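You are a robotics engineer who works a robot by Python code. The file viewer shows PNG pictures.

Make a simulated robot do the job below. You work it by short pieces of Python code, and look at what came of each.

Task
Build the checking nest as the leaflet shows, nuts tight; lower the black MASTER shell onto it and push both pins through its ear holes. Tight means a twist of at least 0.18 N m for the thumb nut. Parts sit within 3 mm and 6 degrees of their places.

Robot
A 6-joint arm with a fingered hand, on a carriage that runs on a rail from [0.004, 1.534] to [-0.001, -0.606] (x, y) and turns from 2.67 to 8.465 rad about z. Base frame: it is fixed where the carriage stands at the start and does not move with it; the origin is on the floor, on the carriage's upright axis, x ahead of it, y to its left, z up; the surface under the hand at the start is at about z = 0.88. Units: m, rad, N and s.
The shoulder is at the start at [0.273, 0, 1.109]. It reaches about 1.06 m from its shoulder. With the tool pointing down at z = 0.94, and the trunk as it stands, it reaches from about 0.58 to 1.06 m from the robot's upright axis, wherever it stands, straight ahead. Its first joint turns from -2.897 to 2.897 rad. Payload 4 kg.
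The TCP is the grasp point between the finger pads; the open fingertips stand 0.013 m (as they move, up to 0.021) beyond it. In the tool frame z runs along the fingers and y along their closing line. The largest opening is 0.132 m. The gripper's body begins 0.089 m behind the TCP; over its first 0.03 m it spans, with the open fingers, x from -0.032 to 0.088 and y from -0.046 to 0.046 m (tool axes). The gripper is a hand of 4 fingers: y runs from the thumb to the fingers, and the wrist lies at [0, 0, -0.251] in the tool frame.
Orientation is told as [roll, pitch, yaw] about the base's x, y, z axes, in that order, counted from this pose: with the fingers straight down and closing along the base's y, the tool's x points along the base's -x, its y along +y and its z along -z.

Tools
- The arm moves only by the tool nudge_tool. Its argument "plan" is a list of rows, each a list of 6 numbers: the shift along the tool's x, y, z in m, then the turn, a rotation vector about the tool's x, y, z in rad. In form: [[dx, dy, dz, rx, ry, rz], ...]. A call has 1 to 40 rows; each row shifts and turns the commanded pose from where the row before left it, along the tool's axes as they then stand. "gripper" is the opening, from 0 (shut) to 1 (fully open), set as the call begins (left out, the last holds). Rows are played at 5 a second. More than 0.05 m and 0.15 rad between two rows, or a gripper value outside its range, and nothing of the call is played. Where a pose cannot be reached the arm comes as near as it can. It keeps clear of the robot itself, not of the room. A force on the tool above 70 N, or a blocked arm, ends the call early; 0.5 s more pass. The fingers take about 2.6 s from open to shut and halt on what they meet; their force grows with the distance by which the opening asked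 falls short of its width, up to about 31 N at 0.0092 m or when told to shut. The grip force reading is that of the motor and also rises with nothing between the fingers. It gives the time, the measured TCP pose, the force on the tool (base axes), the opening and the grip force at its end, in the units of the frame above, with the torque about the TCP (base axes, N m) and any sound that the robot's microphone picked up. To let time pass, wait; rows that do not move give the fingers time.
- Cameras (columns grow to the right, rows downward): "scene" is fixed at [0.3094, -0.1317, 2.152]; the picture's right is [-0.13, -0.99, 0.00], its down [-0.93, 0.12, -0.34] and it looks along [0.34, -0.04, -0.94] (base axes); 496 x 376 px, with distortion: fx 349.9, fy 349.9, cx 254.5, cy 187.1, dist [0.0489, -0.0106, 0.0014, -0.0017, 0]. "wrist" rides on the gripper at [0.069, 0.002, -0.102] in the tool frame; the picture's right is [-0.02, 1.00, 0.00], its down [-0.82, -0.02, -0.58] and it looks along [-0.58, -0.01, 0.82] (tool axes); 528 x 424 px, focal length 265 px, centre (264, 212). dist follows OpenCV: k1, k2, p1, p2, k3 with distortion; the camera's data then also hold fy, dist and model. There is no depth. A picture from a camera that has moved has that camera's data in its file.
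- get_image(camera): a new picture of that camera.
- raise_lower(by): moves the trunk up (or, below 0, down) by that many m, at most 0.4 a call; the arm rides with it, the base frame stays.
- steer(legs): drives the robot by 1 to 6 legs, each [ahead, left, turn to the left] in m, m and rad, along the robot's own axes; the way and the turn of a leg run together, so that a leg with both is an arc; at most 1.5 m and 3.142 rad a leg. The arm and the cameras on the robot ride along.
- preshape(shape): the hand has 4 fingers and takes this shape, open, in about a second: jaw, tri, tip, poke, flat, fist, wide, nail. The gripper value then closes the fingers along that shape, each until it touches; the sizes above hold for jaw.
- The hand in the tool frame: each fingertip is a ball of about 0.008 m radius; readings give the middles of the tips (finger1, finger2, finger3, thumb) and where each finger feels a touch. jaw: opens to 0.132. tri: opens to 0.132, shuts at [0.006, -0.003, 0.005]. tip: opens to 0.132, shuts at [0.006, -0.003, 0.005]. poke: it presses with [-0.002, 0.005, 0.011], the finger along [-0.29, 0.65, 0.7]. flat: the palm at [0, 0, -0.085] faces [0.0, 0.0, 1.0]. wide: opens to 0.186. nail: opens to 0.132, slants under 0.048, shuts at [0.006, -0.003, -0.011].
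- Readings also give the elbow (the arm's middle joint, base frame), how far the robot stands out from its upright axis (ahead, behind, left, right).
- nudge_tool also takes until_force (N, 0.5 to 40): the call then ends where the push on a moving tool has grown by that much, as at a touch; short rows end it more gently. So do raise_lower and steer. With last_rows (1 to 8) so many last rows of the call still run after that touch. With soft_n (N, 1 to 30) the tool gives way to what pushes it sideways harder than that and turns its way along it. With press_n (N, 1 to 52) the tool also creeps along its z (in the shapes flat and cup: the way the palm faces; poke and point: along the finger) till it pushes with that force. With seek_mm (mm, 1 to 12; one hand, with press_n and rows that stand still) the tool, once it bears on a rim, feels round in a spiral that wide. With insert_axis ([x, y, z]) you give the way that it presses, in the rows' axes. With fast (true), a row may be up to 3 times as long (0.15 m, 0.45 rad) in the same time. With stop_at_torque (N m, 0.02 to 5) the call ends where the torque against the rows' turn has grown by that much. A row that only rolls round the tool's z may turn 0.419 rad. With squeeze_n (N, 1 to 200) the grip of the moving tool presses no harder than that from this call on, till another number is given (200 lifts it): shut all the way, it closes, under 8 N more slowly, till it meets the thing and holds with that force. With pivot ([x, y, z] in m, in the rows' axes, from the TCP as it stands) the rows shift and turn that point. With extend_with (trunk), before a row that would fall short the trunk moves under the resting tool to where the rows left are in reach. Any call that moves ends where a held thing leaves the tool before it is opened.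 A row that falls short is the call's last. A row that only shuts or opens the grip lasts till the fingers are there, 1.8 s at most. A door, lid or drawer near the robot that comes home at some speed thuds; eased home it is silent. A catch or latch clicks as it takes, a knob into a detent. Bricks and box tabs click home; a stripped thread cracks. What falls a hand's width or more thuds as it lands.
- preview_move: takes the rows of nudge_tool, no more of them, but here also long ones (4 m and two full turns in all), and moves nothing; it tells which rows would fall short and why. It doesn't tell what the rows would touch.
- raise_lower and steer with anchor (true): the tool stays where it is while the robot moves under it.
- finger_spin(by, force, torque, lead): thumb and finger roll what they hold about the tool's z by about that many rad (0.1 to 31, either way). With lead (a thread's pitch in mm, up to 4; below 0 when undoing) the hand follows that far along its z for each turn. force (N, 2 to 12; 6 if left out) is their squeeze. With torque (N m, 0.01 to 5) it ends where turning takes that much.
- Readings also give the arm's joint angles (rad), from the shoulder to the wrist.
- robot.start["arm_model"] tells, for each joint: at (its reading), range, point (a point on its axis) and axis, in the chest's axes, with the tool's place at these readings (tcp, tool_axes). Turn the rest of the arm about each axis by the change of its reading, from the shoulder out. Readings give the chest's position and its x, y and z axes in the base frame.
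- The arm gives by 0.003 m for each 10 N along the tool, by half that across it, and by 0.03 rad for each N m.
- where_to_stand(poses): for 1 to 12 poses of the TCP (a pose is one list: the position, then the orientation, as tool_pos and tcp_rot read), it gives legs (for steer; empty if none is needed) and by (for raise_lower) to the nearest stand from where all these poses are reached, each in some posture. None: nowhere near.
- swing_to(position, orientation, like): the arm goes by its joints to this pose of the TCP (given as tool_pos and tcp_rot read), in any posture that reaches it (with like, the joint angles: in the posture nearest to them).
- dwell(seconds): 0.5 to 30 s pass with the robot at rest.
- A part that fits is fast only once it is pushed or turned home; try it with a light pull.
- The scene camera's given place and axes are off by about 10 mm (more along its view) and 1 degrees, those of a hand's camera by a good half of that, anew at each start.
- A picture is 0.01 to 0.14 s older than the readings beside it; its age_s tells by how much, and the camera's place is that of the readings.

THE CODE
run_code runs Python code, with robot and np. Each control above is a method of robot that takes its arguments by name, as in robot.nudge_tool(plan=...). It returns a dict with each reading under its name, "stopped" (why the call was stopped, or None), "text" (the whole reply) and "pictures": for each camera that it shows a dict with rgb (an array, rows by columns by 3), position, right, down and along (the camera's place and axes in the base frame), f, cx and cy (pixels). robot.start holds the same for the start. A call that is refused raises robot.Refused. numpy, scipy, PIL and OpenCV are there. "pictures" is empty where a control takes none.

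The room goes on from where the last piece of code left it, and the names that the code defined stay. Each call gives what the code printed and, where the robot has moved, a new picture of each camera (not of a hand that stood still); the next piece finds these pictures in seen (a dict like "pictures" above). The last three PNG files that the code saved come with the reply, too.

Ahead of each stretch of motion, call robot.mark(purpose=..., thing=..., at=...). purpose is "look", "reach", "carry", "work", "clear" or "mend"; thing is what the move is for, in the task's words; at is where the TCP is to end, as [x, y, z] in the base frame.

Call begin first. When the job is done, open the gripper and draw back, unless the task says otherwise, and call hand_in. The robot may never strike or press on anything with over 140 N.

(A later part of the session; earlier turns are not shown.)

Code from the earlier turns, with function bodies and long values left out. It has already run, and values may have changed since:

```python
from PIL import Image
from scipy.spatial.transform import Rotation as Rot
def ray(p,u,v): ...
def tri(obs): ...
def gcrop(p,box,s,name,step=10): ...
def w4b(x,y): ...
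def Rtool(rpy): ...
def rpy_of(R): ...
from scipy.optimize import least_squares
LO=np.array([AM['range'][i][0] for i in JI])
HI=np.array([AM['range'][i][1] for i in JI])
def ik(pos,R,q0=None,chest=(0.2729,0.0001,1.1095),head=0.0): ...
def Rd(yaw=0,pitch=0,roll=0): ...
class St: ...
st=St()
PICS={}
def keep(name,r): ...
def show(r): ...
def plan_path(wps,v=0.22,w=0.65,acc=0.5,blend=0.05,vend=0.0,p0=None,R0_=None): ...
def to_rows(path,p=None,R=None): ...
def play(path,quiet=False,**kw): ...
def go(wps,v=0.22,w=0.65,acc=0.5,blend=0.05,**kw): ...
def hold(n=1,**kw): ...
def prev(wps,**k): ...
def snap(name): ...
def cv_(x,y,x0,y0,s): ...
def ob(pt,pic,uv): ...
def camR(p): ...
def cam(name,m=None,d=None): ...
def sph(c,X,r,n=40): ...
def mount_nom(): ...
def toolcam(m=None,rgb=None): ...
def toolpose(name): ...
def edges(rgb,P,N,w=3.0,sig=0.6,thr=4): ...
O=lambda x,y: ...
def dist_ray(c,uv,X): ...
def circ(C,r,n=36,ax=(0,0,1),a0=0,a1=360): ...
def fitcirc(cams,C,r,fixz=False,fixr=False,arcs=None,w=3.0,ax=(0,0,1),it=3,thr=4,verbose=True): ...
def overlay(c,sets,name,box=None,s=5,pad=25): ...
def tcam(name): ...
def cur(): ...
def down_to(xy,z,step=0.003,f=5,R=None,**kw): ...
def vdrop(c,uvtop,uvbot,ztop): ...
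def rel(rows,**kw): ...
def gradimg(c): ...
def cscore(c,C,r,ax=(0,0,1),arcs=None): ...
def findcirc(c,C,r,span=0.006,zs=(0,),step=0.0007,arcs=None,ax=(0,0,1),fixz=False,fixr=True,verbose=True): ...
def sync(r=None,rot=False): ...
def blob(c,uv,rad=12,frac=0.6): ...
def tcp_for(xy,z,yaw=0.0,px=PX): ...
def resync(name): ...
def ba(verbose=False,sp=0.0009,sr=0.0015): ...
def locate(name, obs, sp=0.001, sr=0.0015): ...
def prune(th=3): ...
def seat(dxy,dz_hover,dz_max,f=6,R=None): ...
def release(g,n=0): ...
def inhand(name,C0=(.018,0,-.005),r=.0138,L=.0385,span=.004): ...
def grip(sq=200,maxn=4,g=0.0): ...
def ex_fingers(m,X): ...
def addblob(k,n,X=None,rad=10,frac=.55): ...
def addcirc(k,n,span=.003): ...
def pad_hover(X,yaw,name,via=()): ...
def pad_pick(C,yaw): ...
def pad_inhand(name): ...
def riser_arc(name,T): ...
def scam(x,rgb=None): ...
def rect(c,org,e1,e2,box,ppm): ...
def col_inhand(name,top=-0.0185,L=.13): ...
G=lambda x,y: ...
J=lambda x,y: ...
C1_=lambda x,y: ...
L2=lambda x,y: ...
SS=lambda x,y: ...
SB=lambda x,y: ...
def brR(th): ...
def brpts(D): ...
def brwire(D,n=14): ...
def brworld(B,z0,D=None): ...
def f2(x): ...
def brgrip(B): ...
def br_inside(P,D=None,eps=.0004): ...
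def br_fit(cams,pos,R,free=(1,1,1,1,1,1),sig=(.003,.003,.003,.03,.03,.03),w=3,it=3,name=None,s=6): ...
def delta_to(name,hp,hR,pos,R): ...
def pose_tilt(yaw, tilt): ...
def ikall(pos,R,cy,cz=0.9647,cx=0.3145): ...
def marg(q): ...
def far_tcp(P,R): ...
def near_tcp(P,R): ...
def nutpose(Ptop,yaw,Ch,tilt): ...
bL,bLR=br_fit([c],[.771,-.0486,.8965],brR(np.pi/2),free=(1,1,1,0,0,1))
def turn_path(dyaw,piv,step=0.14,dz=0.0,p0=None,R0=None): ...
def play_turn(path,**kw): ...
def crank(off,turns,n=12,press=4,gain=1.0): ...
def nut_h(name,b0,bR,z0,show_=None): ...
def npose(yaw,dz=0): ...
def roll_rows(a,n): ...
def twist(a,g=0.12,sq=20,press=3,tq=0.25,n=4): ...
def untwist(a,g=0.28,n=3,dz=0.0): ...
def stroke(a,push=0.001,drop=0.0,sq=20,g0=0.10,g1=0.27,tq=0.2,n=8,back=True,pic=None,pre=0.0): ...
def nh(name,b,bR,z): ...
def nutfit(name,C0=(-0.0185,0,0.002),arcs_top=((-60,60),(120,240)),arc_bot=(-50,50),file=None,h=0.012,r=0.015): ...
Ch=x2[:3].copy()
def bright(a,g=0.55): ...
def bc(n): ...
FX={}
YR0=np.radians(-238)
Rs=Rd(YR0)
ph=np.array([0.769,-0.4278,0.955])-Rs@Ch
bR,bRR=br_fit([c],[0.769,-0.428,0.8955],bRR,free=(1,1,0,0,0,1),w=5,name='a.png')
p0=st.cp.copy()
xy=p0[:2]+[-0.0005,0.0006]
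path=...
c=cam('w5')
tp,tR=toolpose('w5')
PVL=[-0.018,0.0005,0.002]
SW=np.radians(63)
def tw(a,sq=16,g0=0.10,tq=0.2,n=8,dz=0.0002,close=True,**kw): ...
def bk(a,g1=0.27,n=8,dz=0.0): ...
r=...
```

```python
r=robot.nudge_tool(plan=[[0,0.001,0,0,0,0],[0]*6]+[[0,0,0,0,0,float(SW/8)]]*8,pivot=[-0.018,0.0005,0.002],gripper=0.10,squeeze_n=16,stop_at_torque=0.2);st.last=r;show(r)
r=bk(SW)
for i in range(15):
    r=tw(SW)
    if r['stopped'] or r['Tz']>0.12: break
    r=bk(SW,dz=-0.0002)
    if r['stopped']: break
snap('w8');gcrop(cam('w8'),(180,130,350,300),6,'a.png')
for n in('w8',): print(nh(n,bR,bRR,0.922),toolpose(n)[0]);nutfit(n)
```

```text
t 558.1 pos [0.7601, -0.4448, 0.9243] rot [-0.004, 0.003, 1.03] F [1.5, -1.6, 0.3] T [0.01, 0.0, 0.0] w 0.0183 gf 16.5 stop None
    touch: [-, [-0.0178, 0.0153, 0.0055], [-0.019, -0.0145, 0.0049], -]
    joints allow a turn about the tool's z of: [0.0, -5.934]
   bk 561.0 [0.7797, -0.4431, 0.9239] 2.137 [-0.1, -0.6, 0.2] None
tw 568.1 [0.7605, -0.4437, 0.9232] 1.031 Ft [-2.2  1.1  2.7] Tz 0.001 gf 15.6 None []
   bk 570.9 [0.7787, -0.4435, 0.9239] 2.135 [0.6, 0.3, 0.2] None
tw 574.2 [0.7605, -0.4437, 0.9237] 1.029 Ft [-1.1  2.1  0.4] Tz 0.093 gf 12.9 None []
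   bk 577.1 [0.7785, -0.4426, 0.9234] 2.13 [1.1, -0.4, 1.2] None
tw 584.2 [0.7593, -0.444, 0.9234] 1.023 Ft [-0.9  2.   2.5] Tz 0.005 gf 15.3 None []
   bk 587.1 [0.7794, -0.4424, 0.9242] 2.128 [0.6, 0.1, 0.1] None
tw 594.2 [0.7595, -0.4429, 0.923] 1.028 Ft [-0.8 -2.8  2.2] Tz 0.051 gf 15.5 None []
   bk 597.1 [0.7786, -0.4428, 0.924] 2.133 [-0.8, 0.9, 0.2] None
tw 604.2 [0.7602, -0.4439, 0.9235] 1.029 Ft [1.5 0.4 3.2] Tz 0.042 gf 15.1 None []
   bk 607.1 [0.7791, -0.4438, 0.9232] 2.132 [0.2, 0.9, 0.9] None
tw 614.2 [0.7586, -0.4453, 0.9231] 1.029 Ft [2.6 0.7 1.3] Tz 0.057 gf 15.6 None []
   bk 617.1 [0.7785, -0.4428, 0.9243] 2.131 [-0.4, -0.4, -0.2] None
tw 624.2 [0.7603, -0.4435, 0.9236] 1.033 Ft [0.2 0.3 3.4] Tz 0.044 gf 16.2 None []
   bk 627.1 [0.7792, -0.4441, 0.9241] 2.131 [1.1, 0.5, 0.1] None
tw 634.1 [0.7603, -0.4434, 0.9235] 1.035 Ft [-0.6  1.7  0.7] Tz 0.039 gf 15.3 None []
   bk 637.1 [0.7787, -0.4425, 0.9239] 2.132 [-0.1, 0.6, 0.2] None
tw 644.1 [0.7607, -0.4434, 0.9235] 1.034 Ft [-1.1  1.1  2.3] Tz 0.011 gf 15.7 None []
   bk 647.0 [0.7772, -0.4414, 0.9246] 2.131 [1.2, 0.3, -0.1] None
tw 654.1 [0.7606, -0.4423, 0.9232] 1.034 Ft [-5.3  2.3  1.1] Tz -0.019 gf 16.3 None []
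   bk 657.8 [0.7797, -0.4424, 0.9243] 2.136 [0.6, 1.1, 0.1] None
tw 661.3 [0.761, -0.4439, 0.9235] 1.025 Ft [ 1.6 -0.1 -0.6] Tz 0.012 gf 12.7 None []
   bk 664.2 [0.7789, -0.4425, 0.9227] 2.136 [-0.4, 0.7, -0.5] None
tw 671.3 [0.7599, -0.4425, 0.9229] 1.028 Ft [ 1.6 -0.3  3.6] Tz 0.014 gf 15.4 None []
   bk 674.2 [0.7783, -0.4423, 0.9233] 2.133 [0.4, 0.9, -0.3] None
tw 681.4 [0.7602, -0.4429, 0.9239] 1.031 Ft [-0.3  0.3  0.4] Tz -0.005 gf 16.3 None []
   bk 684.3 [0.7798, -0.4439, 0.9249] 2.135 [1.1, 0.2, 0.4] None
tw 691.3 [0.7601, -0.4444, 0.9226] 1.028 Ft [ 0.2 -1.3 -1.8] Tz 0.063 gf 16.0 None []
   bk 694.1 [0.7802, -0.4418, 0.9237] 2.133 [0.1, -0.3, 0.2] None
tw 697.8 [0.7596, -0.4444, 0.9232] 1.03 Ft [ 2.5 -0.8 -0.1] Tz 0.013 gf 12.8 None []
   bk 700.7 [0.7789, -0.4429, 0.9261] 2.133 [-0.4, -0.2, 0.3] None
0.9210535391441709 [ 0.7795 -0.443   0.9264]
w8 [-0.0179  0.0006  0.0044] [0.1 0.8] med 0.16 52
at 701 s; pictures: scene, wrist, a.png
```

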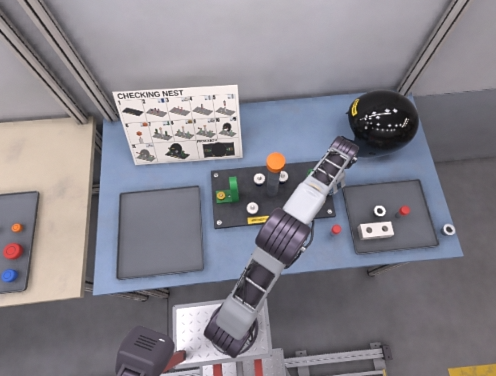

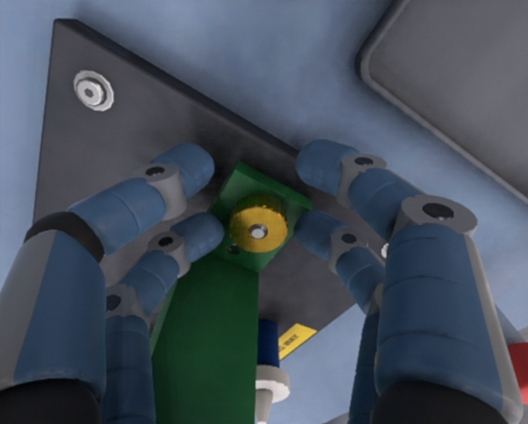

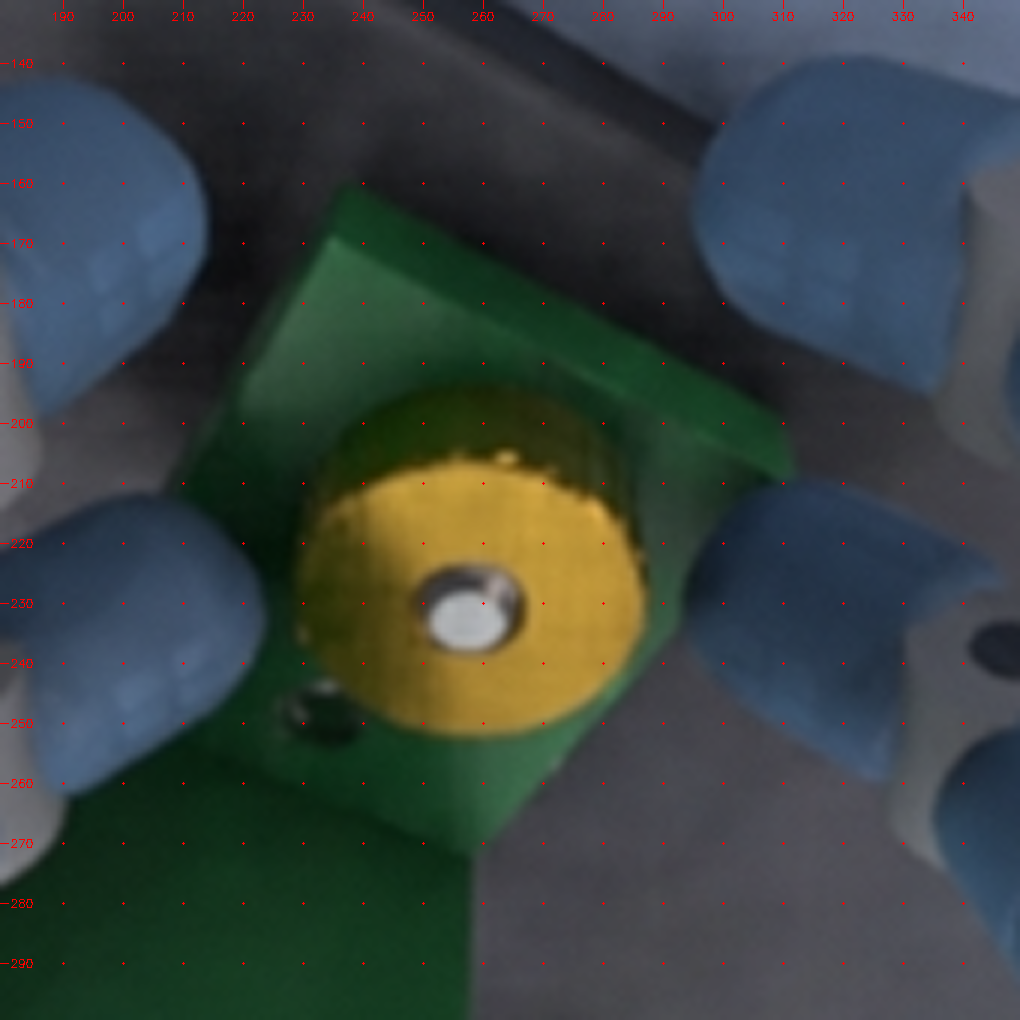

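```python
for i in range(7):
    r=tw(SW,sq=30,g0=0.04,tq=0.25,n=12,dz=0.0007 if i==0 else 0.0002)
    if r['stopped'] or r['Tz']>0.22: break
    r=bk(SW,dz=-0.0002)
    if r['stopped']: break
print(st.last['text'])
snap('w9');gcrop(cam('w9'),(180,130,350,300),6,'a.png')
print(nh('w9',bR,bRR,0.921),toolpose('w9')[0])
```

```text
tw 708.5 [0.7607, -0.4445, 0.923] 1.032 Ft [-2.9 -1.  -1.3] Tz 0.029 gf 26.6 None []
   bk 711.4 [0.7778, -0.4433, 0.9225] 2.136 [0.2, -0.4, 0.0] None
tw 719.2 [0.761, -0.4421, 0.9219] 1.037 Ft [-4.1  1.3  3.3] Tz 0.068 gf 30.5 None []
   bk 722.9 [0.7785, -0.4426, 0.9241] 2.134 [0.0, 0.7, -0.2] None
tw 730.0 [0.7719, -0.4451, 0.9232] 1.702 Ft [0.1 0.5 1.1] Tz 0.111 gf 26.2 stopped in row 7: the torque grew by the amount asked; the commanded pose is now the measured one []
clock: 730.0
tool_pos: [0.7719, -0.4451, 0.9232]
tcp_rot: [0.005, 0.001, 1.702]
contact_force: [-0.5, -0.2, -1.1]
torque: [0.01, 0.01, 0.12]
grip_width: 0.013
finger_force: 26.2
shape: tri
fingertips: [[0.0188, 0.0054, 0.0013], [-0.0185, 0.0186, 0.0047], [-0.0188, -0.0194, 0.0049], [0.0189, -0.0054, 0.0023]]
touch: [-, [-0.0176, 0.0132, 0.0043], [-0.0195, -0.0141, 0.0049], -]
joint angles: [0.71, 0.534, 0.0, 1.508, -0.005, 1.1, 2.302]
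elbow: [0.5072, -0.2162, 1.3104]
joints allow a turn about the tool's z of: [0.698, -5.236]
trunk travel left (down, up): [-0.28, 0.348]
robot x, y, heading: [-0.0002, -0.0481, -0.003]
stands out: [0.833, 0.3, 1.813, 0.787]
chest position: [0.3153, -0.0491, 0.9655]
chest axes: [[1.0, -0.0019, 0.0], [0.0019, 1.0, 0.0], [0.0, 0.0, 1.0]]
stopped in row 7: the torque grew by the amount asked; the commanded pose is now the measured one
0.9201558034189756 [ 0.7716 -0.4449  0.923 ]
at 730 s; pictures: scene, wrist, a.png
```

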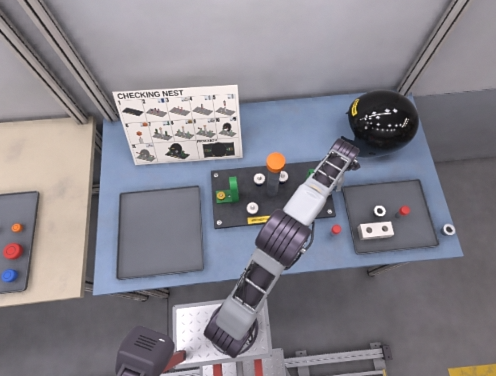

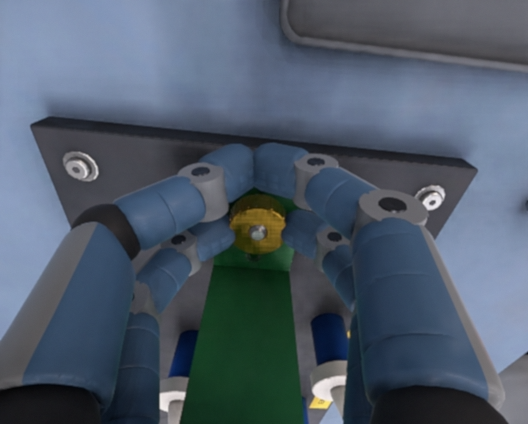

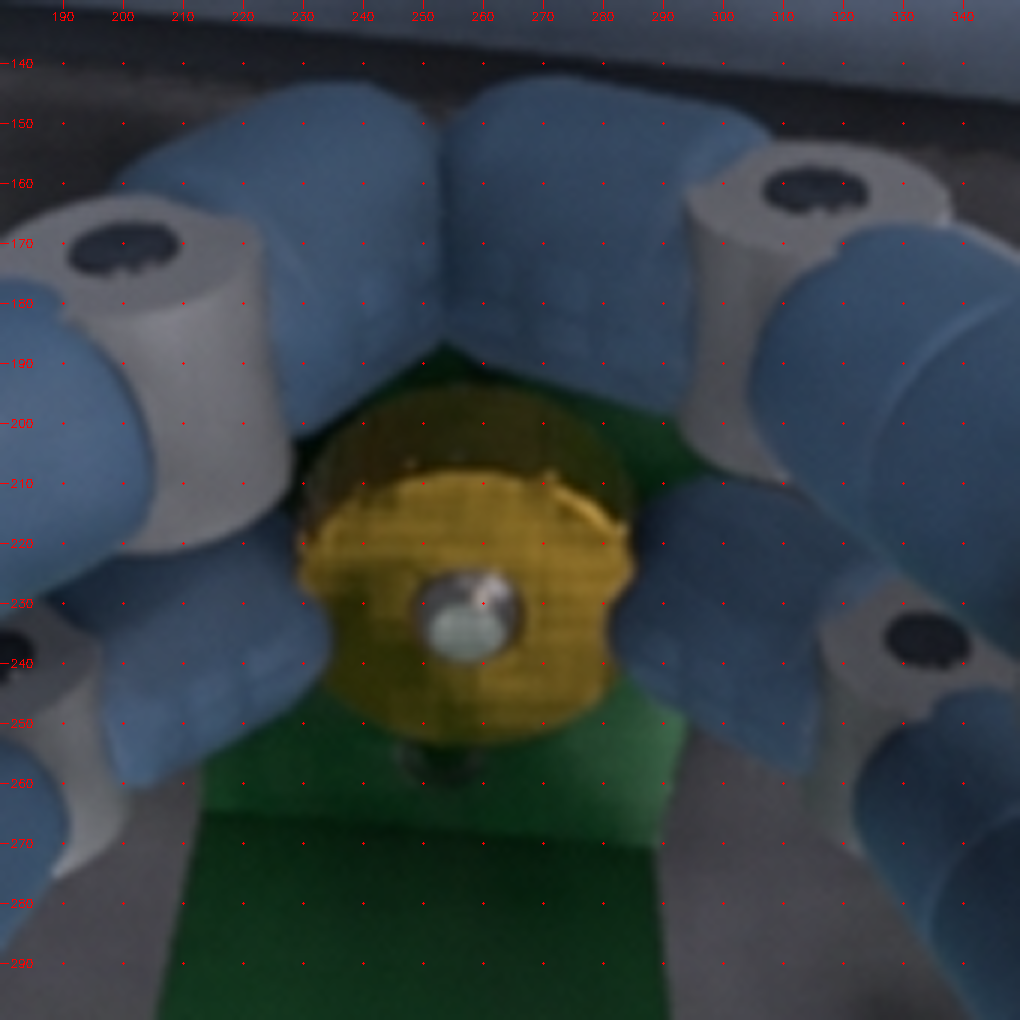

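```python
for i in range(3):
    r=robot.nudge_tool(plan=[[0,0,0,0,0,0.03]]*3,pivot=PVL);st.last=r
    R=Rtool(r['tcp_rot']);F=np.array(r['contact_force']);Tz=r['torque'][2]-np.cross(R@PVL,F)[2]
    show(r);print('Tz',round(Tz,3))
    if Tz>0.235 or r['stopped']: break
```

```text
t 733.0 pos [0.7696, -0.4456, 0.9222] rot [0.006, 0.004, 1.62] F [-2.4, -0.5, 0.6] T [-0.03, 0.04, 0.29] w 0.013 gf 26.4 stop None
    touch: [-, [-0.0176, 0.0143, 0.005], [-0.0193, -0.0138, 0.0048], -]
    joints allow a turn about the tool's z of: [0.524, -5.411]
Tz 0.246
at 733 s; pictures: scene, wrist
```

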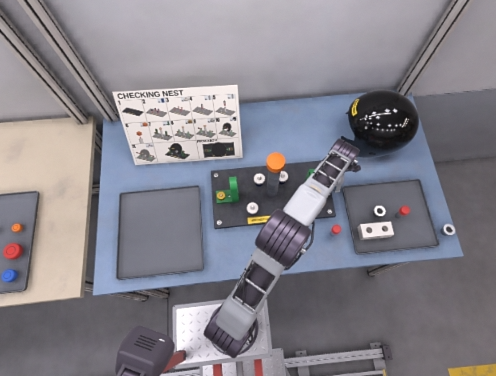

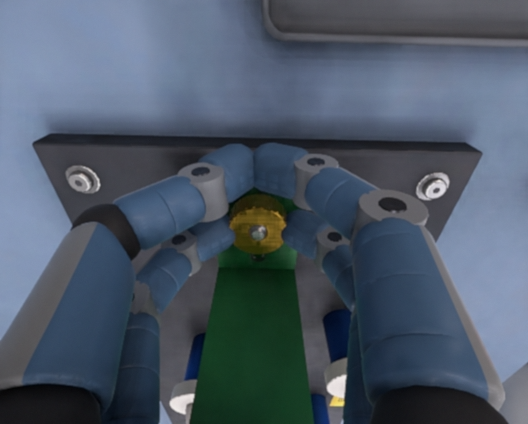

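```python
S5=scam(st.sx,robot.get_image(camera='scene')['pictures']['scene']['rgb'])
Image.fromarray(np.concatenate([bright(PICS[n]['rgb']) for n in('b1g','m1')],1)).resize((1584,636),Image.BICUBIC).save('a.png')
Image.fromarray(np.concatenate([bright(PICS[n]['rgb']) for n in('tr1','start')],1)).resize((1584,636),Image.BICUBIC).save('b.png')
s_=dict(S5);s_['rgb']=bright(S5['rgb']);gcrop(s_,(325,75,435,175),10,'c.png')
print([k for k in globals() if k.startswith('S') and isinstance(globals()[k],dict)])
```

```text
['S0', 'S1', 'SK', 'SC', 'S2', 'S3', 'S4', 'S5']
at 735 s; pictures: a.png, b.png, c.png
```

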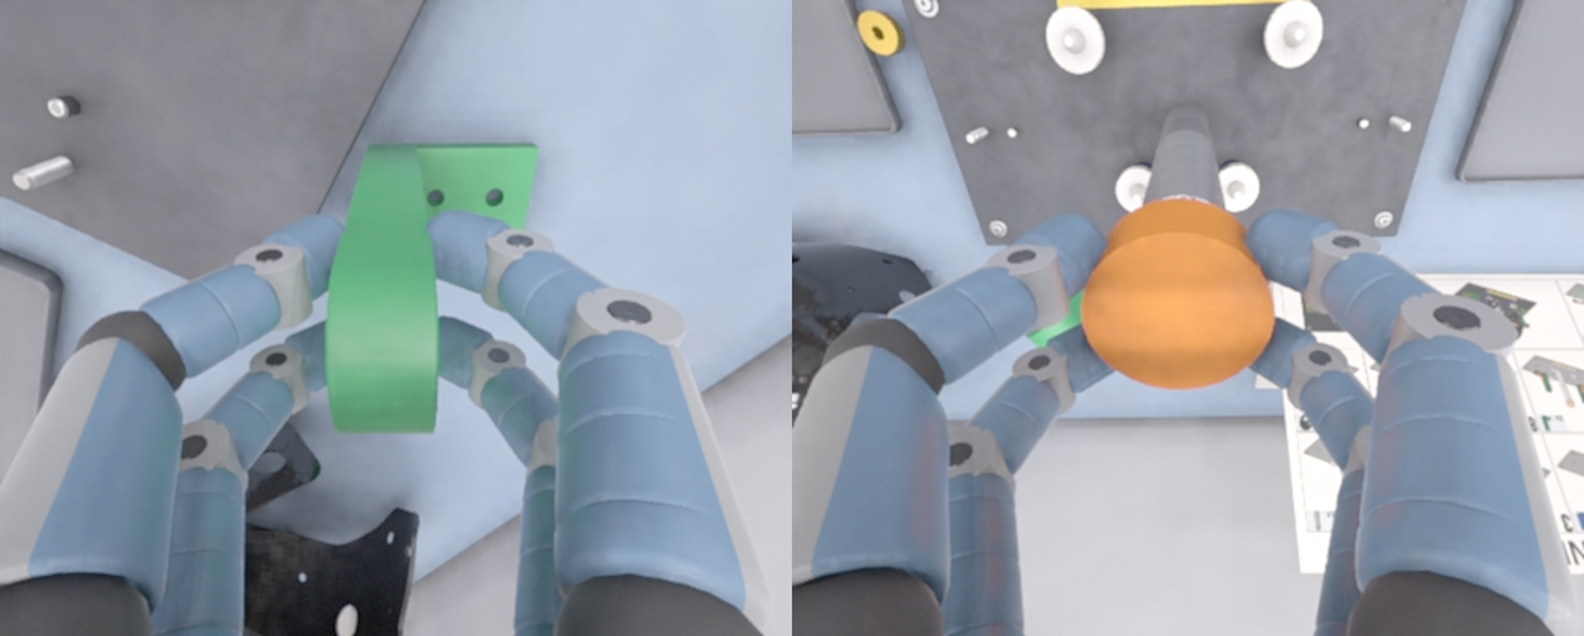

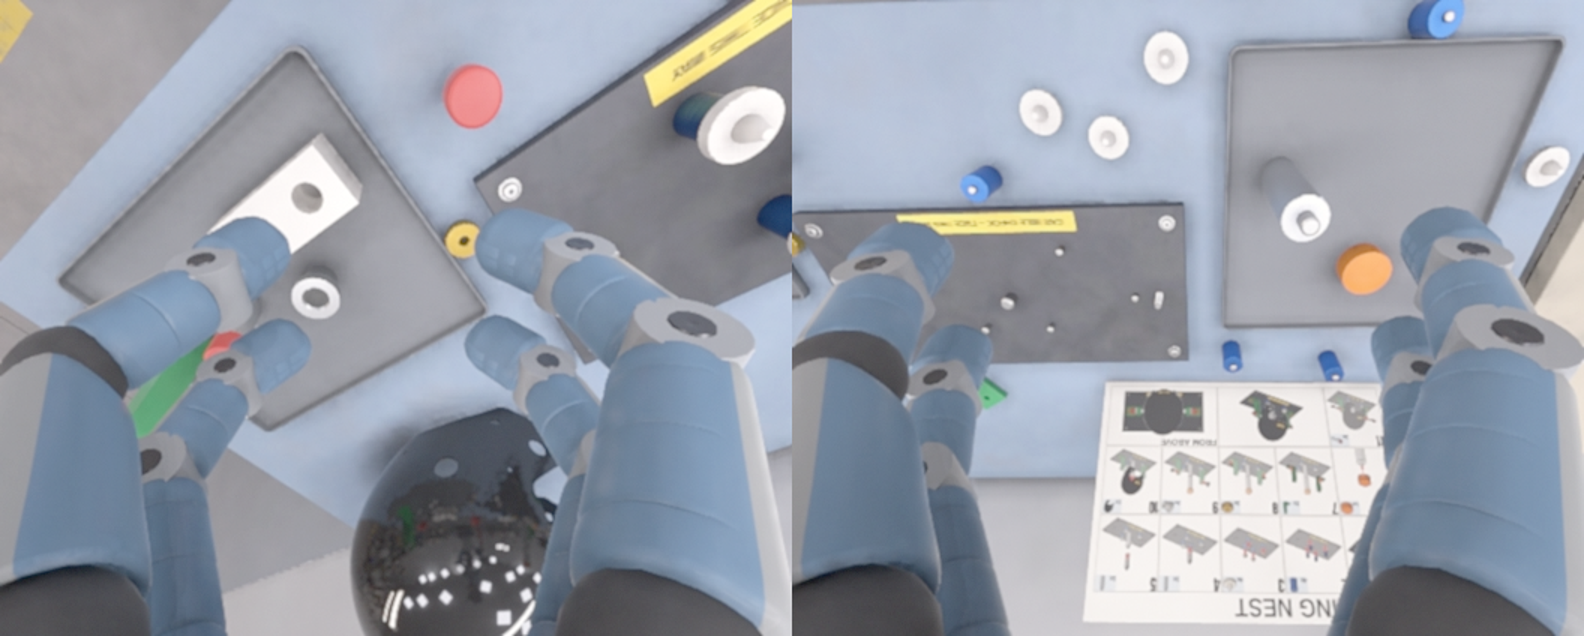

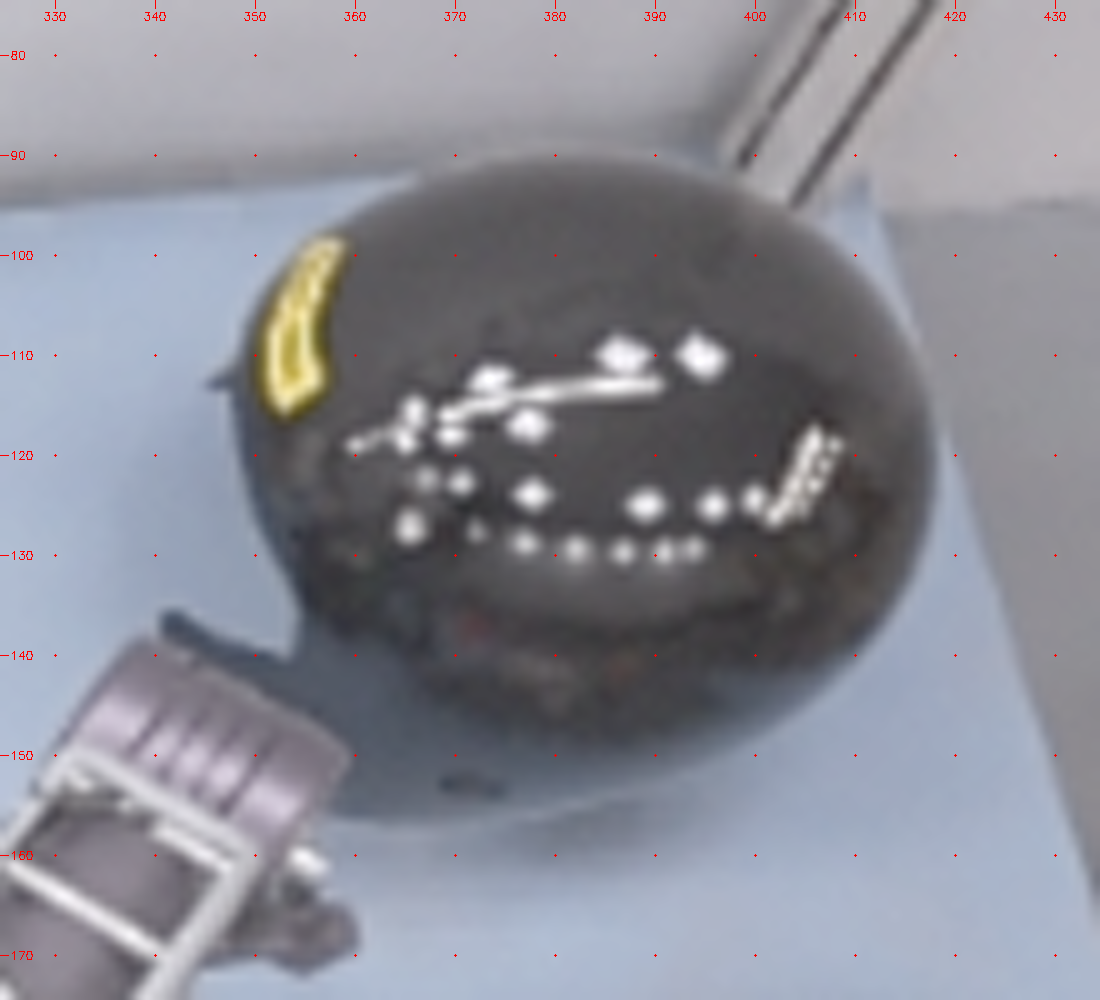

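```python
B=cam('tr1');G=cam('b1g')
ear,e=tri([(B,297,311),(S5,371.7,153)]);print('near ear',ear,e)
def refine(c,pts,w=2.0):
    pts=np.array(pts,float);T=np.gradient(pts,axis=0);N=np.c_[T[:,1],-T[:,0]];N/=np.linalg.norm(N,axis=1)[:,None]
    E,ok=edges(c['rgb'],pts,N,w,thr=2);return E[ok]
sil={'S':(S5,refine(S5,[(349,107),(353,101),(358,96.5),(365,93),(373,90.5),(382,89.7),(391,90.7),(399,93.5),(406,98),(412,104),(416,111),(418.2,119),(417.5,128),(414,136),(409,142),(402,147.5),(395,151.5)])),
'B':(B,refine(B,[(270,297),(262,307),(252,320),(244,334),(238,349),(234.5,364),(233.3,380),(234.3,396),(237.3,410),(241.5,422)]))}
def ell(x):
    R=Rot.from_euler('zy',[0,0]).as_matrix()
    R=Rot.from_euler('z',x[6]).as_matrix()@Rot.from_euler('y',x[7]).as_matrix();return x[:3],x[3:6],R
def sil_res(x,c,uv):
    C,a,R=ell(x);out=[]
    for u,v in uv:
        o,d=ray(c,u,v);o2=R.T@(o-C)/a;d2=R.T@d/a;t=-(o2@d2)/(d2@d2);out.append((np.linalg.norm(o2+t*d2)-1)*0.12/t*c['f'])
    return out
def f(x):
    C,a,R=ell(x)
    surf=[(np.linalg.norm(R.T@(FX[k]-C)/a)-1)*0.12/0.002 for k in('labR_bot','labR_top','labM_top','labM_bot')]+[(np.linalg.norm(R.T@(ear-C)/a)-1)*0.12/0.005]
    top=(C[2]+np.sqrt(((R[2]*a)**2).sum())-1.1165)/0.003
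    return np.r_[np.concatenate([sil_res(x,*v) for v in sil.values()]),surf,top,(x[6]-1.19)/0.05,x[7]/0.1]
so=least_squares(f,[0.96,-0.68,1.0,0.135,0.112,0.12,1.19,0],x_scale=[.01]*6+[.1]*2);EL=so.x;print(EL,np.round(so.fun,1))
J=so.jac;print('sd',np.sqrt(np.diag(np.linalg.inv(J.T@J))))
C,a,R=ell(EL)
for k in FX: print(k,R.T@(FX[k]-C))
print('ear',R.T@(ear-C))
```

```text
near ear [ 0.8648 -0.6257  0.9592] [array([-0.2,  0.1]), array([-0.1, -0. ])]
[ 0.9699 -0.6641  0.9906  0.1331  0.1119  0.1305  1.2431  0.0267] [-1.3  0.  -0.2 -0.4 -0.2 -0.2 -0.3  0.2  0.5  0.4  0.1  0.3  0.5  0.3 -0.2 -0.3 -0.5  2.2 -0.4 -1.3 -1.1 -0.7 -0.3  0.3  0.6  0.9  0.4 -0.2  0.3  0.5  0.7
  1.5  1.1  0.3]
sd [0.0017 0.0012 0.0021 0.0016 0.0028 0.0023 0.042  0.0992]
labR_bot [0.1078 0.0337 0.0675]
labR_top [0.0961 0.0294 0.0829]
labM_bot [ 0.1039 -0.0421  0.067 ]
labM_top [ 0.0961 -0.0325  0.0831]
jawholeN [ 0.0987  0.0771 -0.0555]
jawtipN [ 0.1219  0.0515 -0.0505]
jawtipF [ 0.1167 -0.0624 -0.0646]
notchN [ 0.0803  0.0868 -0.0096]
ear [ 0.0034  0.112  -0.0313]
at 735 s; pictures: none, as the robot has not moved
```

```python
def P6(p,R): return [float(v) for v in np.r_[p,rpy_of(R)]]
T45=np.pi/4
def pk(P,yaw): R=pose_tilt(np.radians(yaw),T45);return (far_tcp(P,R),R)
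RiL=pose_tilt(-np.pi/2,-T45);RiR=pose_tilt(-1.5*np.pi,-T45)
poses={'U1':pk([0.652,-0.6165,0.914],-270),'insR0':(far_tcp([0.769,-0.44,1.0235],RiR),RiR),'insR':(far_tcp([0.769,-0.395,1.0235],RiR),RiR),
'U2':pk([0.5605,-0.8464,0.910],-135),'insL0':(far_tcp([0.7707,-0.035,1.0235],RiL),RiL),'insL':(far_tcp([0.7707,-0.081,1.0235],RiL),RiL),
'shell':(np.array([0.97,-0.664,1.046]),Rd(np.radians(-110))),'shellhi':(np.array([0.77,-0.238,1.37]),Rd(0)),'shellseat':(np.array([0.77,-0.238,1.11]),Rd(0)),
'pinR0':(far_tcp([0.769,-0.49,1.0235],RiR),RiR),'pinL0':(far_tcp([0.7707,0.015,1.0235],RiL),RiL)}
for keys in(['U1','insR0','insR','U2','insL0','insL'],['shell','shellhi','shellseat'],list(poses)):
    r=robot.where_to_stand(poses=[P6(*poses[k]) for k in keys]);print(keys,r['text'])
for cy,cz,cx in[(-0.3,0.965,0.315),(-0.385,0.965,0.315),(-0.385,1.11,0.273),(-0.42,1.2,0.23)]:
    print('---',cy,cz)
    for k,(p,R) in poses.items():
        print(k,[(q.round(2).tolist(),round(marg(q),2)) for q in ikall(p,R,cy,cz,cx)])
```

```text
['U1', 'insR0', 'insR', 'U2', 'insL0', 'insL'] legs: [[-0.0002, -0.2254, 0.0]]
by: 0.1
['shell', 'shellhi', 'shellseat'] legs: [[-0.0003, -0.3754, 0.0]]
by: 0.1
['U1', 'insR0', 'insR', 'U2', 'insL0', 'insL', 'shell', 'shellhi', 'shellseat', 'pinR0', 'pinL0'] legs: None
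by: None
--- -0.3 0.965
U1 [([0.41, 0.15, 2.32, -1.25, 0.75, -2.55], np.float64(0.24)), ([0.41, 0.15, 2.32, 1.89, -0.75, 0.59], np.float64(0.24))]
insR0 [([0.63, 0.43, 1.63, 0.61, 1.61, 2.36], np.float64(0.4))]
insR [([0.57, 0.37, 1.72, 0.64, 1.55, 2.39], np.float64(0.46))]
U2 [([1.38, 0.77, 1.27, 0.62, 1.6, -0.74], np.float64(0.41))]
insL0 [([-0.79, 0.62, 1.3, -0.54, 1.8, 0.83], np.float64(0.21))]
insL [([-0.74, 0.55, 1.44, -0.56, 1.72, 0.81], np.float64(0.28))]
shell []
shellhi []
shellseat [([-0.14, 0.1, 1.64, -0.0, 1.41, -1.44], np.float64(0.6))]
pinR0 [([0.7, 0.5, 1.52, 0.57, 1.68, 2.34], np.float64(0.33))]
pinL0 [([-0.84, 0.72, 1.12, -0.52, 1.89, 0.83], np.float64(0.12))]
--- -0.385 0.965
U1 [([0.18, 0.1, 2.39, -1.13, 0.87, -2.46], np.float64(0.18)), ([0.18, 0.1, 2.39, 2.01, -0.87, 0.68], np.float64(0.18))]
insR0 [([0.5, 0.33, 1.79, 0.67, 1.49, 2.42], np.float64(0.51))]
insR [([0.42, 0.29, 1.85, 0.71, 1.44, 2.46], np.float64(0.54))]
U2 [([1.36, 0.59, 1.62, 0.64, 1.46, -0.82], np.float64(0.55))]
insL0 [([-0.87, 0.81, 0.97, -0.51, 1.97, 0.82], np.float64(0.04))]
insL [([-0.83, 0.7, 1.17, -0.52, 1.87, 0.83], np.float64(0.14))]
shell [([0.4, 0.84, 0.63, -0.0, 1.67, -0.05], np.float64(0.33))]
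shellhi []
shellseat [([-0.31, 0.14, 1.58, -0.0, 1.42, -1.26], np.float64(0.59))]
pinR0 [([0.58, 0.39, 1.7, 0.63, 1.56, 2.38], np.float64(0.45))]
pinL0 []
--- -0.385 1.11
U1 [([0.16, 0.52, 2.35, -1.46, 0.78, -1.96], np.float64(0.21)), ([0.16, 0.52, 2.35, 1.68, -0.78, 1.18], np.float64(0.21))]
insR0 [([0.47, 0.59, 1.8, 0.72, 1.26, 2.26], np.float64(0.74))]
insR [([0.39, 0.56, 1.86, -2.37, -1.21, -0.86], np.float64(0.5)), ([0.39, 0.56, 1.86, 0.77, 1.21, 2.28], np.float64(0.7))]
U2 [([1.29, 0.82, 1.64, 0.72, 1.23, -0.95], np.float64(0.78)), ([1.29, 0.82, 1.64, -2.42, -1.23, 2.2], np.float64(0.44))]
insL0 [([-0.83, 0.99, 0.99, -0.51, 1.76, 0.89], np.float64(0.24))]
insL [([-0.79, 0.9, 1.18, -0.53, 1.66, 0.9], np.float64(0.35))]
shell [([0.38, 0.97, 0.75, -0.0, 1.42, -0.03], np.float64(0.59))]
shellhi [([-0.29, 0.29, 1.08, -0.0, 1.78, -1.28], np.float64(0.23))]
shellseat [([-0.29, 0.31, 1.75, -0.0, 1.08, -1.28], np.float64(0.82))]
pinR0 [([0.54, 0.63, 1.72, 0.67, 1.33, 2.25], np.float64(0.68))]
pinL0 [([-0.87, 1.14, 0.7, -0.5, 1.92, 0.85], np.float64(0.09))]
--- -0.42 1.2
U1 [([0.07, 0.78, 2.21, -1.48, 0.79, -1.79], np.float64(0.36)), ([0.07, 0.78, 2.21, 1.66, -0.79, 1.36], np.float64(0.35))]
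insR0 [([0.38, 0.78, 1.73, 0.81, 1.14, 2.21], np.float64(0.79))]
insR [([0.3, 0.76, 1.79, -2.27, -1.09, -0.92], np.float64(0.59)), ([0.3, 0.76, 1.79, 0.87, 1.09, 2.22], np.float64(0.78))]
U2 [([1.2, 0.95, 1.69, 0.83, 1.07, -1.04], np.float64(0.88)), ([1.2, 0.95, 1.69, -2.31, -1.07, 2.1], np.float64(0.55))]
insL0 [([-0.82, 1.33, 0.54, -0.53, 1.86, 0.82], np.float64(0.15))]
insL [([-0.78, 1.17, 0.87, -0.53, 1.69, 0.88], np.float64(0.32))]
shell [([0.32, 1.15, 0.63, -0.0, 1.36, 0.03], np.float64(0.6))]
shellhi [([-0.33, 0.38, 1.19, -0.0, 1.58, -1.25], np.float64(0.43))]
shellseat [([-0.33, 0.51, 1.69, -0.0, 0.94, -1.25], np.float64(0.88))]
pinR0 [([0.46, 0.81, 1.66, 0.75, 1.2, 2.21], np.float64(0.79))]
pinL0 []
at 737 s; pictures: scene, wrist
```

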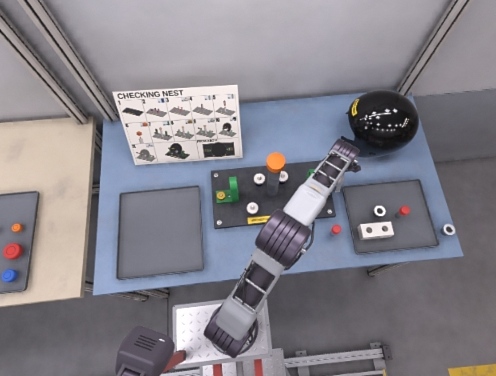

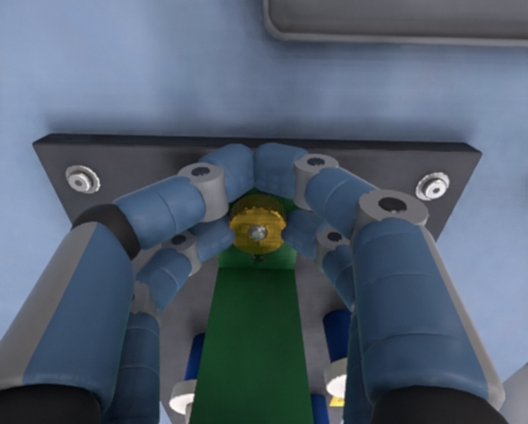

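```python
CH=(0.273,-0.36,1.11)
def qnow():
    j=st.last['text'].split('joint angles: ')[1].split('\n')[0];j=np.array(eval(j));return j[[0,1,3,4,5,6]]
def follow(path,q,chest=None,verbose=False):
    chest=CH if chest is None else chest;Q=[q];E=[]
    for p,R in path:
        q,e=ik(p,R,q,chest=chest);Q.append(q);E.append(e)
    Q=np.array(Q);m=np.minimum(Q-LO,HI-Q)[1:].min(0)
    return Q,dict(err=round(max(E),4),marg=m.round(2).tolist(),step=round(np.abs(np.diff(Q[1:],axis=0)).max(),2),j5min=round(np.abs(Q[1:,4]).min(),2))
def pkt(P,yaw,t): R=pose_tilt(np.radians(yaw),np.radians(t));return (far_tcp(P,R),R)
pA=np.array([0.70,-0.78,1.04]);RA=Rd(np.radians(-267));qA,_=ik(pA,RA,np.array([.8,.6,1.6,0,1,2.3]),chest=CH);print(qA)
for P,nm in(([0.652,-0.6165,0.914],'U1'),([0.592,-0.439,0.955],'PN1')):
  for t in(15,25,35):
    for yw in(-270,-255,-240,-225):
        p,R=pkt(P,yw,t);pi_,Ri=pkt([0.769,-0.47,1.0235],-270,t-90)
        path=plan_path([(p+[0,0,.06],R),(p,R),(p+[0,0,.08],R),(pi_,Ri)],p0=pA,R0_=RA)
        Q,info=follow(path,qA);print(nm,t,yw,info,Q[-1].round(2))
```

```text
[ 0.7774  0.5504  1.5608 -0.0001  1.0303  2.3119]
U1 15 -270 {'err': np.float64(0.0085), 'marg': [2.1, 1.17, 0.39, 1.96, 0.3, 0.0], 'step': np.float64(0.25), 'j5min': np.float64(0.49)} [0.63 0.89 1.6  0.91 1.71 2.09]
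U1 15 -255 {'err': np.float64(0.0), 'marg': [2.1, 1.17, 0.34, 1.96, 0.3, 0.19], 'step': np.float64(0.2), 'j5min': np.float64(0.39)} [0.63 0.89 1.6  0.91 1.71 2.09]
U1 15 -240 {'err': np.float64(0.0), 'marg': [2.09, 1.17, 0.32, 1.96, 0.3, 0.54], 'step': np.float64(0.18), 'j5min': np.float64(0.31)} [0.63 0.89 1.6  0.91 1.71 2.09]
U1 15 -225 {'err': np.float64(0.0), 'marg': [2.09, 1.17, 0.31, 1.96, 0.3, 0.71], 'step': np.float64(0.14), 'j5min': np.float64(0.27)} [0.63 0.89 1.6  0.91 1.71 2.09]
U1 25 -270 {'err': np.float64(0.0537), 'marg': [2.1, 1.26, 0.38, 2.03, 0.42, 0.0], 'step': np.float64(0.32), 'j5min': np.float64(0.5)} [0.61 0.8  1.63 0.83 1.59 2.13]
U1 25 -255 {'err': np.float64(0.0309), 'marg': [2.1, 1.26, 0.31, 2.03, 0.42, 0.0], 'step': np.float64(0.27), 'j5min': np.float64(0.38)} [0.61 0.8  1.63 0.83 1.59 2.13]
U1 25 -240 {'err': np.float64(0.0144), 'marg': [2.1, 1.26, 0.24, 1.91, 0.42, 0.0], 'step': np.float64(0.44), 'j5min': np.float64(0.24)} [0.61 0.8  1.63 0.83 1.59 2.13]
U1 25 -225 {'err': np.float64(0.0058), 'marg': [2.09, 1.26, 0.19, 1.64, 0.42, 0.0], 'step': np.float64(0.6), 'j5min': np.float64(0.1)} [0.61 0.8  1.63 0.83 1.59 2.13]
U1 35 -270 {'err': np.float64(0.0989), 'marg': [2.1, 1.34, 0.39, 2.11, 0.54, 0.0], 'step': np.float64(0.32), 'j5min': np.float64(0.51)} [0.59 0.72 1.67 0.76 1.46 2.18]
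U1 35 -255 {'err': np.float64(0.076), 'marg': [2.1, 1.34, 0.3, 2.1, 0.54, 0.0], 'step': np.float64(0.26), 'j5min': np.float64(0.39)} [0.59 0.72 1.67 0.76 1.46 2.18]
U1 35 -240 {'err': np.float64(0.0595), 'marg': [2.09, 1.34, 0.22, 1.88, 0.54, 0.0], 'step': np.float64(0.34), 'j5min': np.float64(0.24)} [0.59 0.72 1.67 0.76 1.46 2.18]
U1 35 -225 {'err': np.float64(0.0507), 'marg': [2.09, 1.34, 0.16, 1.62, 0.54, 0.0], 'step': np.float64(0.63), 'j5min': np.float64(0.09)} [0.59 0.72 1.67 0.76 1.46 2.18]
PN1 15 -270 {'err': np.float64(0.0495), 'marg': [2.09, 1.17, 0.11, 1.96, 0.3, 0.0], 'step': np.float64(0.2), 'j5min': np.float64(0.56)} [0.63 0.89 1.6  0.91 1.71 2.09]
PN1 15 -255 {'err': np.float64(0.0208), 'marg': [2.09, 1.17, 0.08, 1.96, 0.3, 0.0], 'step': np.float64(0.22), 'j5min': np.float64(0.52)} [0.63 0.89 1.6  0.91 1.71 2.09]
PN1 15 -240 {'err': np.float64(0.0), 'marg': [2.09, 1.17, 0.03, 1.96, 0.3, 0.04], 'step': np.float64(0.22), 'j5min': np.float64(0.42)} [0.63 0.89 1.6  0.91 1.71 2.09]
PN1 15 -225 {'err': np.float64(0.0), 'marg': [2.09, 1.17, 0.01, 1.96, 0.3, 0.39], 'step': np.float64(0.18), 'j5min': np.float64(0.36)} [0.63 0.89 1.6  0.91 1.71 2.09]
PN1 25 -270 {'err': np.float64(0.0939), 'marg': [2.1, 1.26, 0.11, 2.03, 0.42, 0.0], 'step': np.float64(0.19), 'j5min': np.float64(0.57)} [0.61 0.8  1.63 0.83 1.59 2.13]
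PN1 25 -255 {'err': np.float64(0.0646), 'marg': [2.1, 1.26, 0.07, 2.03, 0.42, 0.0], 'step': np.float64(0.19), 'j5min': np.float64(0.52)} [0.61 0.8  1.63 0.83 1.59 2.13]
PN1 25 -240 {'err': np.float64(0.0401), 'marg': [2.1, 1.26, 0.01, 2.03, 0.42, 0.0], 'step': np.float64(0.25), 'j5min': np.float64(0.43)} [0.61 0.8  1.63 0.83 1.59 2.13]
PN1 25 -225 {'err': np.float64(0.0252), 'marg': [2.09, 1.26, 0.0, 2.03, 0.42, 0.0], 'step': np.float64(0.27), 'j5min': np.float64(0.37)} [0.61 0.8  1.63 0.83 1.59 2.13]
PN1 35 -270 {'err': np.float64(0.1376), 'marg': [2.1, 1.34, 0.1, 2.11, 0.54, 0.0], 'step': np.float64(0.23), 'j5min': np.float64(0.6)} [0.59 0.72 1.67 0.76 1.46 2.18]
PN1 35 -255 {'err': np.float64(0.1079), 'marg': [2.1, 1.34, 0.05, 2.11, 0.54, 0.0], 'step': np.float64(0.21), 'j5min': np.float64(0.53)} [0.59 0.72 1.67 0.76 1.46 2.18]
PN1 35 -240 {'err': np.float64(0.0822), 'marg': [2.1, 1.32, 0.0, 2.11, 0.54, 0.0], 'step': np.float64(0.24), 'j5min': np.float64(0.44)} [0.59 0.72 1.67 0.76 1.46 2.18]
PN1 35 -225 {'err': np.float64(0.0648), 'marg': [2.1, 1.32, 0.0, 2.02, 0.54, 0.0], 'step': np.float64(0.32), 'j5min': np.float64(0.35)} [0.59 0.72 1.67 0.76 1.46 2.18]
at 737 s; pictures: none, as the robot has not moved
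```

```python
CHL0=(0.3153,-0.049,0.9655);CHL1=(0.3153,-0.36,0.9655)
U2=np.array([0.5605,-0.8464,0.914])
sync(rot=True);q0=qnow();print(q0)
for yw in(-120,-135,-150):
    pU,RU=pkt(U2-[0,0,0.0035],yw,45)
    hov=pU+[0,0.311,0.085]
    wps=[(st.cp+[0,-0.008,0.03],st.cR),(np.array([0.735,-0.51,1.0]),Rd(np.radians(-262))),(np.array([0.64,-0.54,1.02]),pose_tilt(np.radians(-195),np.radians(12))),(hov,RU)]
    path=plan_path(wps,v=0.24,w=0.7);Q,info=follow(path,q0,CHL0);print(yw,len(path),info,Q[-1].round(2))
    Q2,info=follow(plan_path([(pU,RU)],p0=hov-[0,.311,0],R0_=RU),Q[-1],CHL1);print('  pick',info,Q2[-1].round(2))
    pl=pU+[0,0,0.145];ql,_=ik(pl,RU,Q2[-1],chest=CH)
    pi_,Ri=pkt([0.7707,-0.035,1.0235],-90,-45)
    wps2=[(np.array([0.64,-0.5,1.08]),pose_tilt(np.radians(-110),np.radians(15))),(np.array([0.64,-0.12,1.08]),pose_tilt(np.radians(-95),np.radians(-20))),(pi_+[-0.03,0.03,0.01],Ri),(pi_,Ri)]
    Q3,info=follow(plan_path(wps2,p0=pl,R0_=RU),ql,CH);print('  carry',info,Q3[-1].round(2))
```

```text
[ 0.712  0.534  1.511 -0.005  1.101  2.381]
-120 24 {'err': np.float64(0.0), 'marg': [1.54, 1.42, 1.0, 2.32, 0.2, 0.62], 'step': np.float64(0.19), 'j5min': np.float64(1.09)} [ 1.32  0.64  1.28  0.53  1.8  -0.83]
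  pick {'err': np.float64(0.0), 'marg': [1.54, 1.35, 1.18, 2.33, 0.22, 2.08], 'step': np.float64(0.06), 'j5min': np.float64(1.65)} [ 1.32  0.71  1.39  0.52  1.65 -0.92]
  carry {'err': np.float64(0.0), 'marg': [1.61, 1.12, 0.32, 2.32, 0.27, 2.02], 'step': np.float64(0.21), 'j5min': np.float64(0.87)} [-0.81  0.94  1.1  -0.52  1.7   0.9 ]
-135 22 {'err': np.float64(0.0), 'marg': [1.5, 1.5, 0.98, 2.23, 0.37, 0.62], 'step': np.float64(0.2), 'j5min': np.float64(1.09)} [ 1.37  0.56  1.43  0.63  1.64 -0.7 ]
  pick {'err': np.float64(0.0), 'marg': [1.5, 1.42, 1.04, 2.23, 0.38, 2.2], 'step': np.float64(0.05), 'j5min': np.float64(1.5)} [ 1.37  0.64  1.53  0.63  1.5  -0.8 ]
  carry {'err': np.float64(0.0), 'marg': [1.57, 1.12, 0.32, 2.2, 0.27, 2.02], 'step': np.float64(0.21), 'j5min': np.float64(0.87)} [-0.81  0.94  1.1  -0.52  1.7   0.9 ]
-150 21 {'err': np.float64(0.0), 'marg': [1.46, 1.53, 0.93, 2.13, 0.54, 0.62], 'step': np.float64(0.21), 'j5min': np.float64(1.09)} [ 1.4   0.47  1.58  0.73  1.46 -0.57]
  pick {'err': np.float64(0.0), 'marg': [1.46, 1.5, 0.89, 2.11, 0.56, 2.3], 'step': np.float64(0.05), 'j5min': np.float64(1.33)} [ 1.4   0.56  1.68  0.75  1.33 -0.7 ]
  carry {'err': np.float64(0.0), 'marg': [1.55, 1.12, 0.32, 2.09, 0.27, 2.02], 'step': np.float64(0.21), 'j5min': np.float64(0.87)} [-0.81  0.94  1.1  -0.52  1.7   0.9 ]
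at 737 s; pictures: none, as the robot has not moved
```

```python
robot.mark(purpose='clear',thing='thumb nut',at=[0.735,-0.51,1.0])
release(0.40);sync()
pU,RU=pkt(U2-[0,0,0.0035],-135,45);hov=pU+[0,0.311,0.075]
wps=[(st.cp+[0,-0.008,0.03],st.cR),(np.array([0.735,-0.51,1.0]),Rd(np.radians(-262))),(np.array([0.64,-0.54,1.02]),pose_tilt(np.radians(-195),np.radians(12))),(hov,RU)]
robot.mark(purpose='reach',thing='bush',at=pU.tolist())
r=go(wps,v=0.24,w=0.7)
r=robot.steer(legs=[[0,-0.311,0]]);st.last=r;show(r);print(r['text'])
sync();snap('x1');resync('x1');c=cam('x1')
C,rr=findcirc(c,U2,0.02,span=0.008,fixz=True)
overlay(c,[circ(C,0.02,40),circ(C,0.01,20)],'a.png',s=6,pad=30)
```

```text
t 743.0 pos [0.5666, -0.5264, 1.003] rot [-0.001, 0.789, -2.37] F [-1.0, -0.8, -0.5] T [0.0, -0.01, -0.01] w 0.0533 gf 0.0 stop None
    joints allow a turn about the tool's z of: [3.665, -2.269]
t 745.2 pos [0.5623, -0.8382, 1.0022] rot [-0.006, 0.786, -2.376] F [-0.3, -0.4, -0.2] T [0.03, 0.01, 0.01] w 0.0533 gf 0.1 stop None
clock: 745.2
tool_pos: [0.5623, -0.8382, 1.0022]
tcp_rot: [-0.006, 0.786, -2.376]
contact_force: [-0.3, -0.4, -0.2]
torque: [0.03, 0.01, 0.01]
grip_width: 0.0533
finger_force: 0.1
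shape: tri
fingertips: [[0.0181, 0.0339, 0.0048], [-0.0177, 0.034, 0.0043], [-0.0181, -0.0357, 0.0055], [0.0182, -0.0341, 0.0054]]
joint angles: [1.367, 0.553, 0.0, 1.463, 0.639, 1.614, -0.703]
elbow: [0.3649, -0.6134, 1.3057]
trunk travel left (down, up): [-0.28, 0.348]
robot x, y, heading: [-0.0011, -0.3592, -0.005]
stands out: [0.618, 0.3, 2.123, 0.657]
chest position: [0.314, -0.3603, 0.9664]
chest axes: [[1.0, -0.0073, 0.0], [0.0073, 1.0, 0.0], [0.0, 0.0, 1.0]]
circle [ 0.5601 -0.846   0.914 ] dia 0.04 med 0.07 n 47
a.png box (211, 180, 323, 292) s 6
at 745 s; pictures: scene, wrist, a.png
```

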